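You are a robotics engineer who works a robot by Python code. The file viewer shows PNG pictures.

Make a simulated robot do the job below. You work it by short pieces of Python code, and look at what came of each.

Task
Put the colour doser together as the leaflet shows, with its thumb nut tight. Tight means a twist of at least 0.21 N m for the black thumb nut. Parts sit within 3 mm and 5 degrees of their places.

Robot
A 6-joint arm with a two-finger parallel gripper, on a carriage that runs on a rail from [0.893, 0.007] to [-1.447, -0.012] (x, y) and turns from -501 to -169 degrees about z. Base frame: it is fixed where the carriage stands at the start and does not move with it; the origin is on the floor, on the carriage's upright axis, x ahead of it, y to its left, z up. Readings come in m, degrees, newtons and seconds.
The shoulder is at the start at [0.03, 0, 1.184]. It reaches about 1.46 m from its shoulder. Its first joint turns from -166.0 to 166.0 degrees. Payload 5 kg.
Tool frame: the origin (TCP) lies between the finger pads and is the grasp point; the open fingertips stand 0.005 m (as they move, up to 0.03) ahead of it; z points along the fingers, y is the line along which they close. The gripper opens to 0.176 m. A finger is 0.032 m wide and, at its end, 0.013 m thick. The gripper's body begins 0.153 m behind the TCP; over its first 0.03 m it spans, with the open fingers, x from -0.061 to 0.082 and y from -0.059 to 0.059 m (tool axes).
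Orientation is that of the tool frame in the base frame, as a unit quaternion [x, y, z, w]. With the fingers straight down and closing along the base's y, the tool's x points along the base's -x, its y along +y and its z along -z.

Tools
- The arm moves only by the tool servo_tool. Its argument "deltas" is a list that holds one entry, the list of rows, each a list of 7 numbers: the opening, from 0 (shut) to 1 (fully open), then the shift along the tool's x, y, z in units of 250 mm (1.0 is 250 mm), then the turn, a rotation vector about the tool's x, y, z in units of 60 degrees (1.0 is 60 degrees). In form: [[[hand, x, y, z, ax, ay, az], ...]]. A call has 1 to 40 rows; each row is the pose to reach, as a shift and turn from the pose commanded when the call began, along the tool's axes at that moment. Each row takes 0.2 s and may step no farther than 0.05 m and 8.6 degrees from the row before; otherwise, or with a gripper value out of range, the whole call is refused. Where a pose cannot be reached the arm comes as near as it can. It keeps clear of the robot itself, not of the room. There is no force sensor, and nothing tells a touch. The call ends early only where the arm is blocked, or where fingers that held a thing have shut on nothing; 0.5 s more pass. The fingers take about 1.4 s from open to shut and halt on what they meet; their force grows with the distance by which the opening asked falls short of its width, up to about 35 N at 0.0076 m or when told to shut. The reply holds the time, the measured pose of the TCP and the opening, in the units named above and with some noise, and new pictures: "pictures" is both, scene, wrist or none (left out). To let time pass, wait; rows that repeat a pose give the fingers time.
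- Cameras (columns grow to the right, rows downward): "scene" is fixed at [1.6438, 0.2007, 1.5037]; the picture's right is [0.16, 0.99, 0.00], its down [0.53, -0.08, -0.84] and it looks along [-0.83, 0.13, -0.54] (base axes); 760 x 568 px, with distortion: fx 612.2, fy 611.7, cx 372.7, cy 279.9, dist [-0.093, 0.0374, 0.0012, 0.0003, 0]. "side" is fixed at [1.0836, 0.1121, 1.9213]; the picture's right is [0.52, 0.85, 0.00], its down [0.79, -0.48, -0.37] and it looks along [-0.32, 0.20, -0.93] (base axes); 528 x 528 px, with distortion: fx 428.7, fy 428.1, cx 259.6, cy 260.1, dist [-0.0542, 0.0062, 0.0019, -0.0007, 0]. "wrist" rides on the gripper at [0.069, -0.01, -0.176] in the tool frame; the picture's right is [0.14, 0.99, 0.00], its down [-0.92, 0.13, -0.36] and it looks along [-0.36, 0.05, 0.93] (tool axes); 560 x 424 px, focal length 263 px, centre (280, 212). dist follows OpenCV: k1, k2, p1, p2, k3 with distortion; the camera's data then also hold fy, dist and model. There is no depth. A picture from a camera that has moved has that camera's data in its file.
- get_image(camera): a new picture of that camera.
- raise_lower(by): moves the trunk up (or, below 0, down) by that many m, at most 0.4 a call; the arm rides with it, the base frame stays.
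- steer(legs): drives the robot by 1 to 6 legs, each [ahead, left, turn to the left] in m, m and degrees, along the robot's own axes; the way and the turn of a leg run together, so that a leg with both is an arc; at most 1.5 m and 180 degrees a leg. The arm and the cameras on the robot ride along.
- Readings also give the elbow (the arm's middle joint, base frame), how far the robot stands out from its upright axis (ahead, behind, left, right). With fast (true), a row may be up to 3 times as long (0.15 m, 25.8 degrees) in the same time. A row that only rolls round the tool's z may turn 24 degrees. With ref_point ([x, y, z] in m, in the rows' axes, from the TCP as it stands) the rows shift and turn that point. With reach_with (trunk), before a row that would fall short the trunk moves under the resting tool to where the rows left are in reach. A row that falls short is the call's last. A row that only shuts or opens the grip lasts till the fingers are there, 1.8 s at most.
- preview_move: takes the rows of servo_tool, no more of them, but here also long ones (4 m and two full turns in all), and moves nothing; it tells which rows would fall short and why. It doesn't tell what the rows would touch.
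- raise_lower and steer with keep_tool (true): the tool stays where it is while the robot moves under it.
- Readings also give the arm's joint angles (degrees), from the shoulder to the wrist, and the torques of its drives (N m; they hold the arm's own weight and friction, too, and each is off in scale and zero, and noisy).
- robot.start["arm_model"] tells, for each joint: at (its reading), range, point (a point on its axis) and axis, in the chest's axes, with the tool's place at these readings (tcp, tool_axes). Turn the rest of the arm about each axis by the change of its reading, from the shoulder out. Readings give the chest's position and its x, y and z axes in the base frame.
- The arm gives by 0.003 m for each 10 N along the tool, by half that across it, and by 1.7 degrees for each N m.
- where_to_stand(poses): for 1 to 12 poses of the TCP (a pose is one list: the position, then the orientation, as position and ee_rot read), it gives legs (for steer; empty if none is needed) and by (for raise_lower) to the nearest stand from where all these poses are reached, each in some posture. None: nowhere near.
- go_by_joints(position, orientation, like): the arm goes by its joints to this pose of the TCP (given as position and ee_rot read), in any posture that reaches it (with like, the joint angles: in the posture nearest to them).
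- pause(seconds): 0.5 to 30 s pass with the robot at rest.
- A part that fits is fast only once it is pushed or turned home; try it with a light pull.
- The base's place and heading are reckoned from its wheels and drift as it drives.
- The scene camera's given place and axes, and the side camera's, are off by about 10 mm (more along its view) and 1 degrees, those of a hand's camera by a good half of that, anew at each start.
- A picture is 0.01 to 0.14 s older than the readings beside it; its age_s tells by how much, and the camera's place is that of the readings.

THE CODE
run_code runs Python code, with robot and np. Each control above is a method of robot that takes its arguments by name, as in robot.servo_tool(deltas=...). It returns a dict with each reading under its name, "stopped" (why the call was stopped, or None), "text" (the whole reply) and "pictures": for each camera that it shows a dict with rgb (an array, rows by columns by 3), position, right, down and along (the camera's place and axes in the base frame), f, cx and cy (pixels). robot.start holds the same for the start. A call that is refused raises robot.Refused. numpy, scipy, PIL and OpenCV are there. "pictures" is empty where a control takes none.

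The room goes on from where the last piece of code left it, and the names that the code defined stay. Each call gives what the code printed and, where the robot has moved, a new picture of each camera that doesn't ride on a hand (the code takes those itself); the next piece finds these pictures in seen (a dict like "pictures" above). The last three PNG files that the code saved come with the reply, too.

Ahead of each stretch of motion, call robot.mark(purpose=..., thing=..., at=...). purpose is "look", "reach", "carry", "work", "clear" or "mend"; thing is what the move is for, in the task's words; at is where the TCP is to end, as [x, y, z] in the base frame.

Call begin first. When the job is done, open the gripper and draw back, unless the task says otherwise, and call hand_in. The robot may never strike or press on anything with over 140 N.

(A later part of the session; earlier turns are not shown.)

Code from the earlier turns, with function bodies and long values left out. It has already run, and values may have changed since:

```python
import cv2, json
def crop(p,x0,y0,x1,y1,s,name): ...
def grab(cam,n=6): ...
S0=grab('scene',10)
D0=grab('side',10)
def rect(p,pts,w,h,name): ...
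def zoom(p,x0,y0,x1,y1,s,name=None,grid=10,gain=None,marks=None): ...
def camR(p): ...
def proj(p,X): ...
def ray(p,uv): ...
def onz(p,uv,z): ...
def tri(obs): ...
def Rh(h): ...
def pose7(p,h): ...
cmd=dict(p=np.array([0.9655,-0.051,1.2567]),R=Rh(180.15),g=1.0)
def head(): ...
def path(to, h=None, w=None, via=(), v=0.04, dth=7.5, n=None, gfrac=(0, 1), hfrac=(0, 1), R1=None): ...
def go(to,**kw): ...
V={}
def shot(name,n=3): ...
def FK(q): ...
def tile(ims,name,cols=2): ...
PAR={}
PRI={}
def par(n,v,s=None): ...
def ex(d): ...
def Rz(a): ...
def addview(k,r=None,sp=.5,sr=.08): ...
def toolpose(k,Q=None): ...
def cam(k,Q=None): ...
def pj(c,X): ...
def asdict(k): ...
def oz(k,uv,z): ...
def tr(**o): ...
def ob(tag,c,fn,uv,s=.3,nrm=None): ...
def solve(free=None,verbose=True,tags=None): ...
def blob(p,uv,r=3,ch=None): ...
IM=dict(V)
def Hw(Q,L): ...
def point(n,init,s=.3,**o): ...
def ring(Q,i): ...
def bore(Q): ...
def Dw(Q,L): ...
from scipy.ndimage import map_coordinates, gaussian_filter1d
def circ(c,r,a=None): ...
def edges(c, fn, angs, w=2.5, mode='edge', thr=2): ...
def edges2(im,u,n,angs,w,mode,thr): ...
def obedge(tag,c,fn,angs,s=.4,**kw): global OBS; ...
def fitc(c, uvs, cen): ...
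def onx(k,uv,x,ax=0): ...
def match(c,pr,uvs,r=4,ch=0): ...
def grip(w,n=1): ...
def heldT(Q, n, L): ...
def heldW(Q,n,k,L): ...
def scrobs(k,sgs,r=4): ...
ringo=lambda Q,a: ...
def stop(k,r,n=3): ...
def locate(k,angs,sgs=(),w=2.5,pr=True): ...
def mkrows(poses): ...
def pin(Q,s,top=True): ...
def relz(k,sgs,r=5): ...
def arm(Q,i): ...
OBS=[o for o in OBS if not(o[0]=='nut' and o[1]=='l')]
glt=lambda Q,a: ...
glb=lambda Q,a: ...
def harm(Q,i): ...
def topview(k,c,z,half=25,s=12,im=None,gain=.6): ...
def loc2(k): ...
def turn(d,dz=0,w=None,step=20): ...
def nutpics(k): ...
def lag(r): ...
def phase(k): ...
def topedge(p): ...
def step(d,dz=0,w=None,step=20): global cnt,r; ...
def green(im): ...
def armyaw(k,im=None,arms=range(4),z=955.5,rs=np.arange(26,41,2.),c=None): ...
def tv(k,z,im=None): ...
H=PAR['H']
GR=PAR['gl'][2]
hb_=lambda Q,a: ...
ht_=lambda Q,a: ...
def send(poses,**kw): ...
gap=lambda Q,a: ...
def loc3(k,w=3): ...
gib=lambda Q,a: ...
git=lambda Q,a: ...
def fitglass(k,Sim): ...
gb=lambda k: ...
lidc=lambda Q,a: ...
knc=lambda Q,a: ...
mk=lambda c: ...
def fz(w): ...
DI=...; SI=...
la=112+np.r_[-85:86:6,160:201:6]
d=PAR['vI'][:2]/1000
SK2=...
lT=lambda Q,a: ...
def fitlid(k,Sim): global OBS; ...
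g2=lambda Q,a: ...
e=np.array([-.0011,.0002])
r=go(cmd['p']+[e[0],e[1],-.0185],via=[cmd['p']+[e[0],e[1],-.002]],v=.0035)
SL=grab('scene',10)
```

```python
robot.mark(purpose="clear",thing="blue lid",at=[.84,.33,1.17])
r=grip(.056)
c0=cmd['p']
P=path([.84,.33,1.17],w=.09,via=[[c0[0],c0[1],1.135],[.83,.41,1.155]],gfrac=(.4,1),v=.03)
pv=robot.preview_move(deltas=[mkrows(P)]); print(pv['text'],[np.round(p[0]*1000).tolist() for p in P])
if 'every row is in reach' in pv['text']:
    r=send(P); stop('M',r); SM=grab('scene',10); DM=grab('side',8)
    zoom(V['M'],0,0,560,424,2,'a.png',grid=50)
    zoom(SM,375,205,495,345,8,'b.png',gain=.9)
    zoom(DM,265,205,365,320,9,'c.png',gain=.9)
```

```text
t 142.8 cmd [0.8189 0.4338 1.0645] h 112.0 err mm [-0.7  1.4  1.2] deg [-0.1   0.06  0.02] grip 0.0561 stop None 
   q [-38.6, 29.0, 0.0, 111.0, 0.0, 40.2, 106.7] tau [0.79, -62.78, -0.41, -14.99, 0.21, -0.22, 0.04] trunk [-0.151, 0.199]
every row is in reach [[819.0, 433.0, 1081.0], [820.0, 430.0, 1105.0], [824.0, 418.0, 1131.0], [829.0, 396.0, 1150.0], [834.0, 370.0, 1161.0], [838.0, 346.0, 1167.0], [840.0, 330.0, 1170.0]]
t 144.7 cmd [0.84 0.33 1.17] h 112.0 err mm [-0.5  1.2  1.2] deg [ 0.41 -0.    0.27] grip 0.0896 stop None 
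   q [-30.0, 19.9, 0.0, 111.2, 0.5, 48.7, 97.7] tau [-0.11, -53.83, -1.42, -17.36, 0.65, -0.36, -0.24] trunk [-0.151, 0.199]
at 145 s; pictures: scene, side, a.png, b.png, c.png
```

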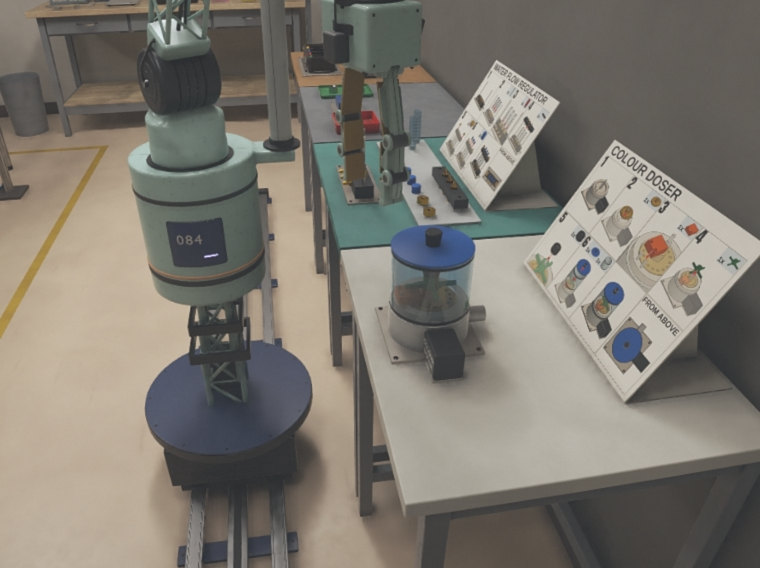

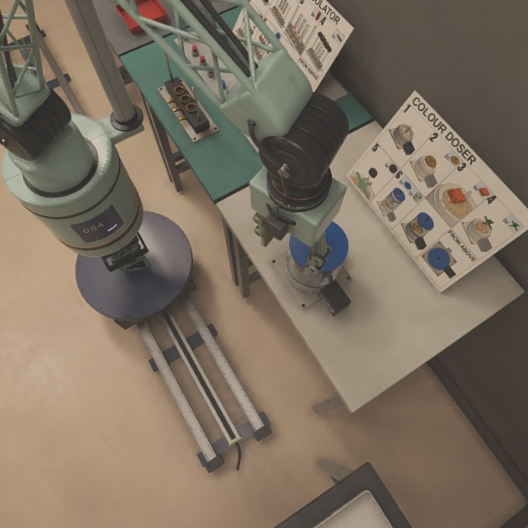

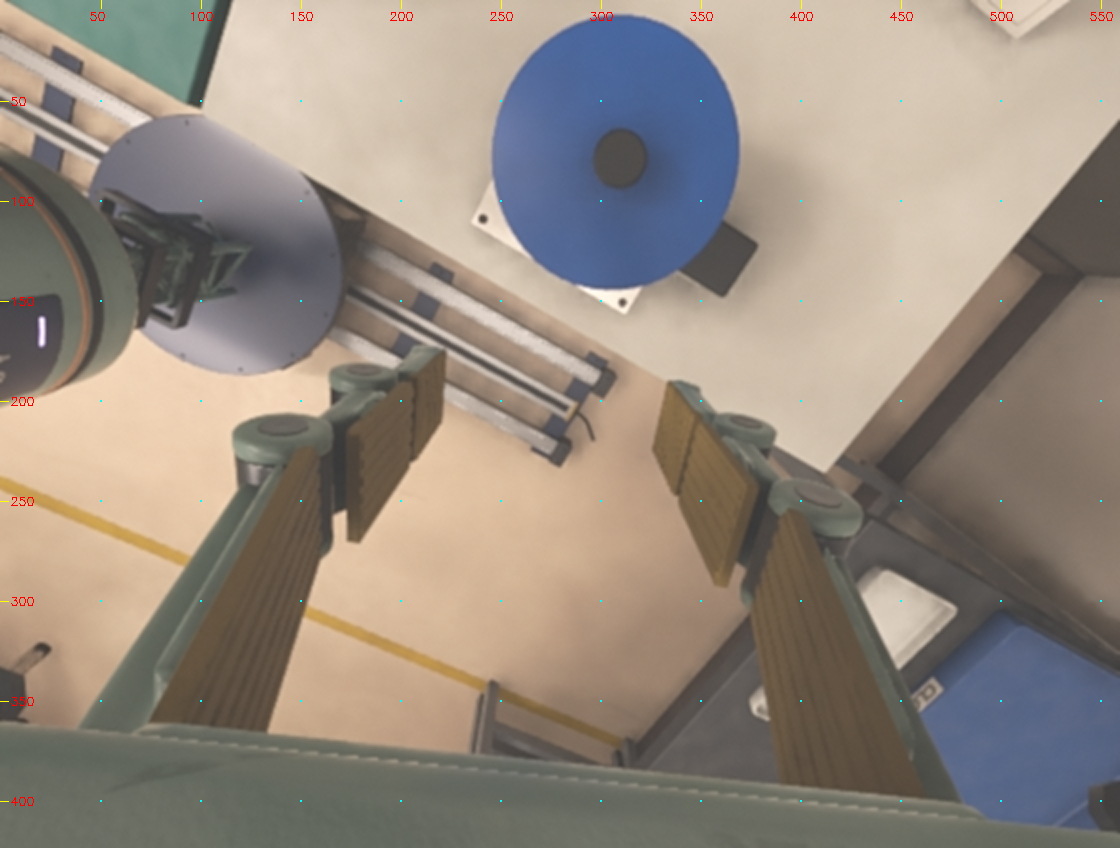

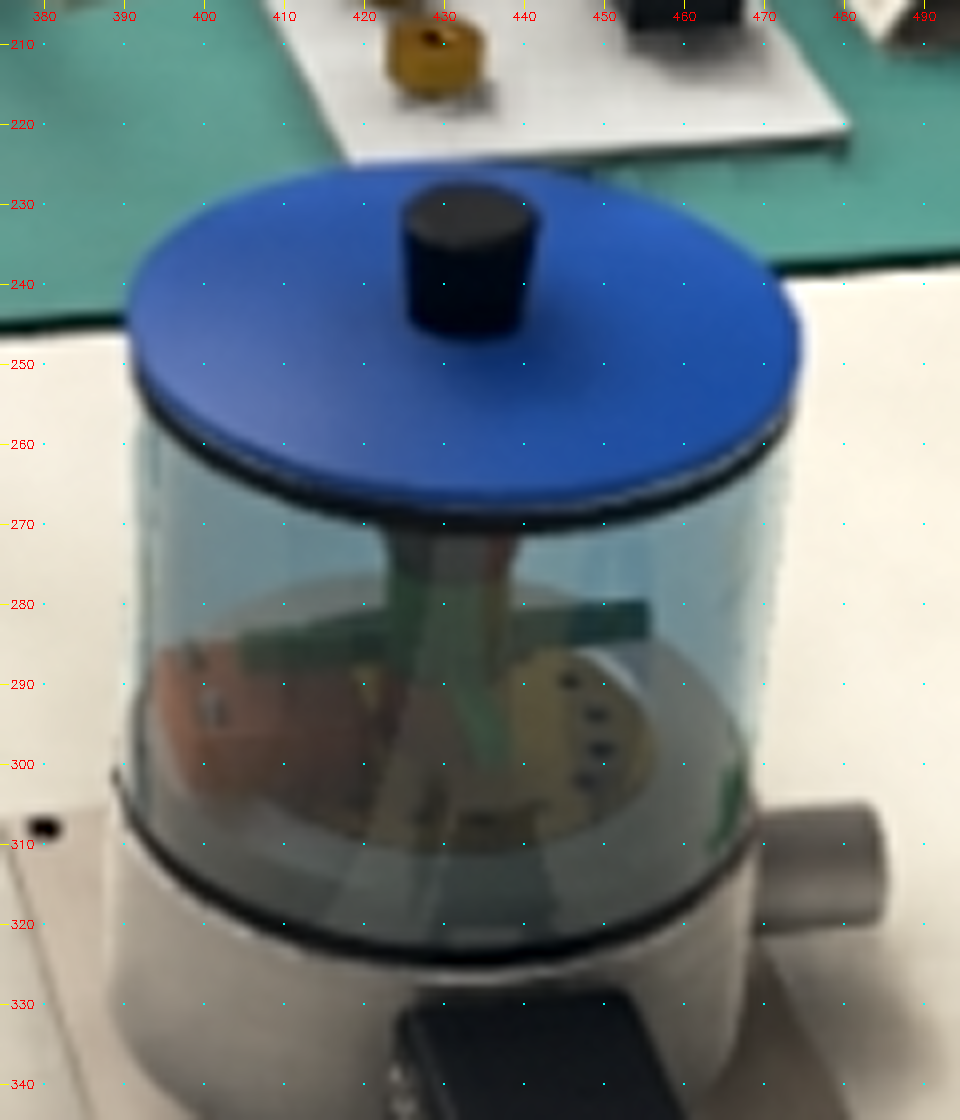

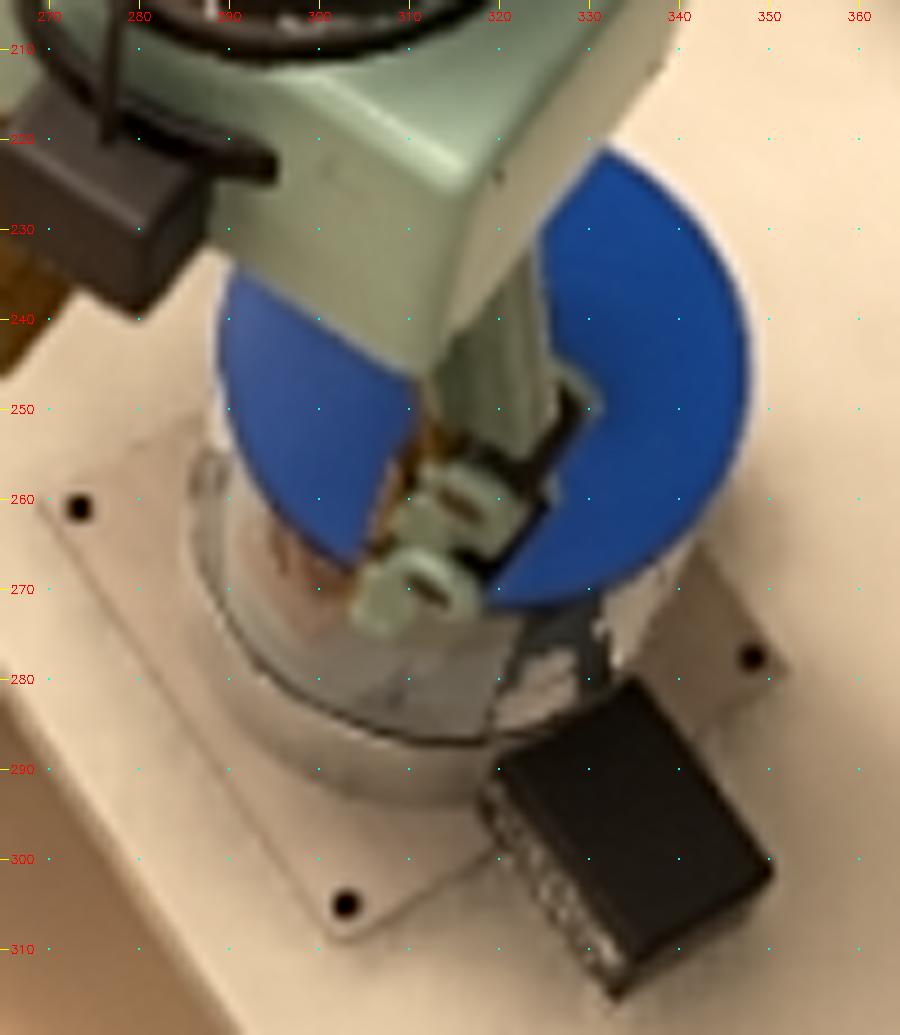

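```python
PRI['vM'][1][:3]=[1.5,1.5,1.5]; scrobs('M',[(-1,-1),(1,-1)],4)
par('lf',[820.4,433.6,1029,0,0])
lf=lambda Q,a:circ([0,0,0],68,a)@ex([*Q['lf'][3:],0]).T+Q['lf'][:3]
kf=lambda Q,a:circ([0,0,23.8],13.4,a)@ex([*Q['lf'][3:],0]).T+Q['lf'][:3]
IM['S']=SM; IM['D']=DM
for it,w in enumerate((2.5,1.5,1.2)):
    obedge('lf','S',lf,np.r_[80:250:5],w=w); obedge('lf','D',lf,np.r_[20:125:6,220:270:6],w=w); obedge('lf','M',lf,np.r_[0:360:6],w=w)
    obedge('kf','S',kf,np.r_[80:250:12],w=w); obedge('kf','M',kf,np.r_[0:360:15],w=w)
    solve(free=['lf','vM'],tags=lambda o:o[0] in('lf','kf') or o[1]=='M',verbose=it==2)
IM['S']=S0; IM['D']=D0
# front edge profiles, as height on the cylinder r=68
def prof(im,a,c,zs): 
    uv=pj('S',np.array([circ([c[0],c[1],z],68,[a])[0] for z in zs])); return np.stack([map_coordinates(im['f32'][...,k],[uv[:,1],uv[:,0]],order=3) for k in range(3)],-1)
zs=np.arange(1052,1012,-.1); an=np.arange(-75,45,.25)
ims=[]
for im in (SI,SK2,SM):
    U=np.stack([prof(im,a,PAR['lf'],zs) for a in an],1); U=np.ascontiguousarray((np.clip(U/180,0,1)**.8*255).astype(np.uint8))
    for z in range(1015,1052,5): cv2.putText(U,str(z),(2,int((1052-z)*10)+4),0,.4,(255,0,0),1); U[int((1052-z)*10),40::6]=(255,255,0)
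    ims.append(U)
tile(ims,'a.png',3)
```

```text
screw M (-1, -1) [241.8 108.9] [-0.73  0.15]
screw M (1, -1) [311.5 150.7] [-0.71  0.06]
cost 31.1 n 165
  vM [ 0.92 -0.16  1.43  0.51  0.02  0.23] +- [0.4  0.3  0.33 0.07 0.07 0.08]
  lf [ 819.6   433.65 1030.54   -0.      0.15] +- [0.29 0.18 0.22 0.17 0.18]
  big: []
at 145 s; pictures: a.png
```

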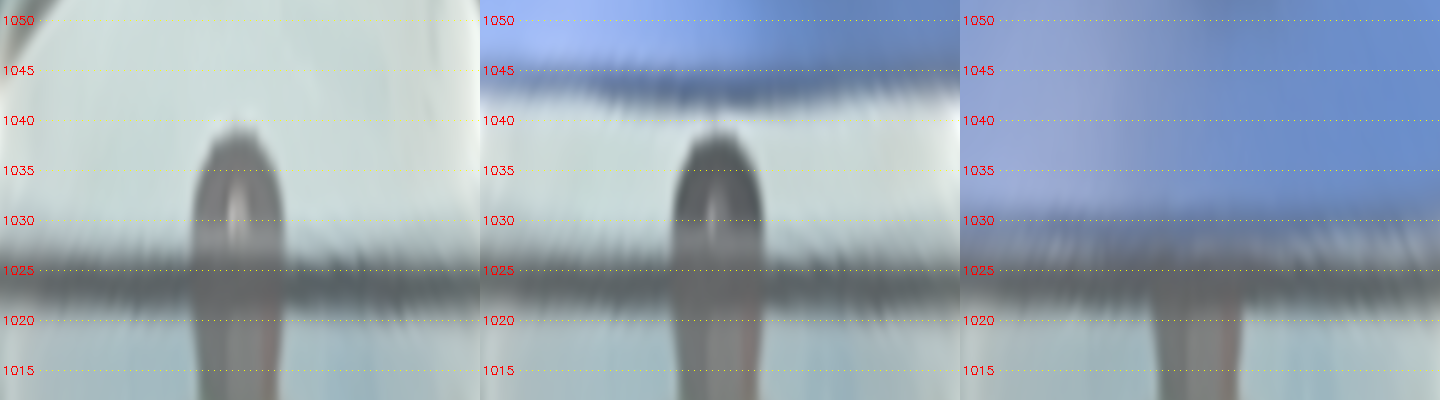

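Request:
hand_in()

```text
Handed in.
```

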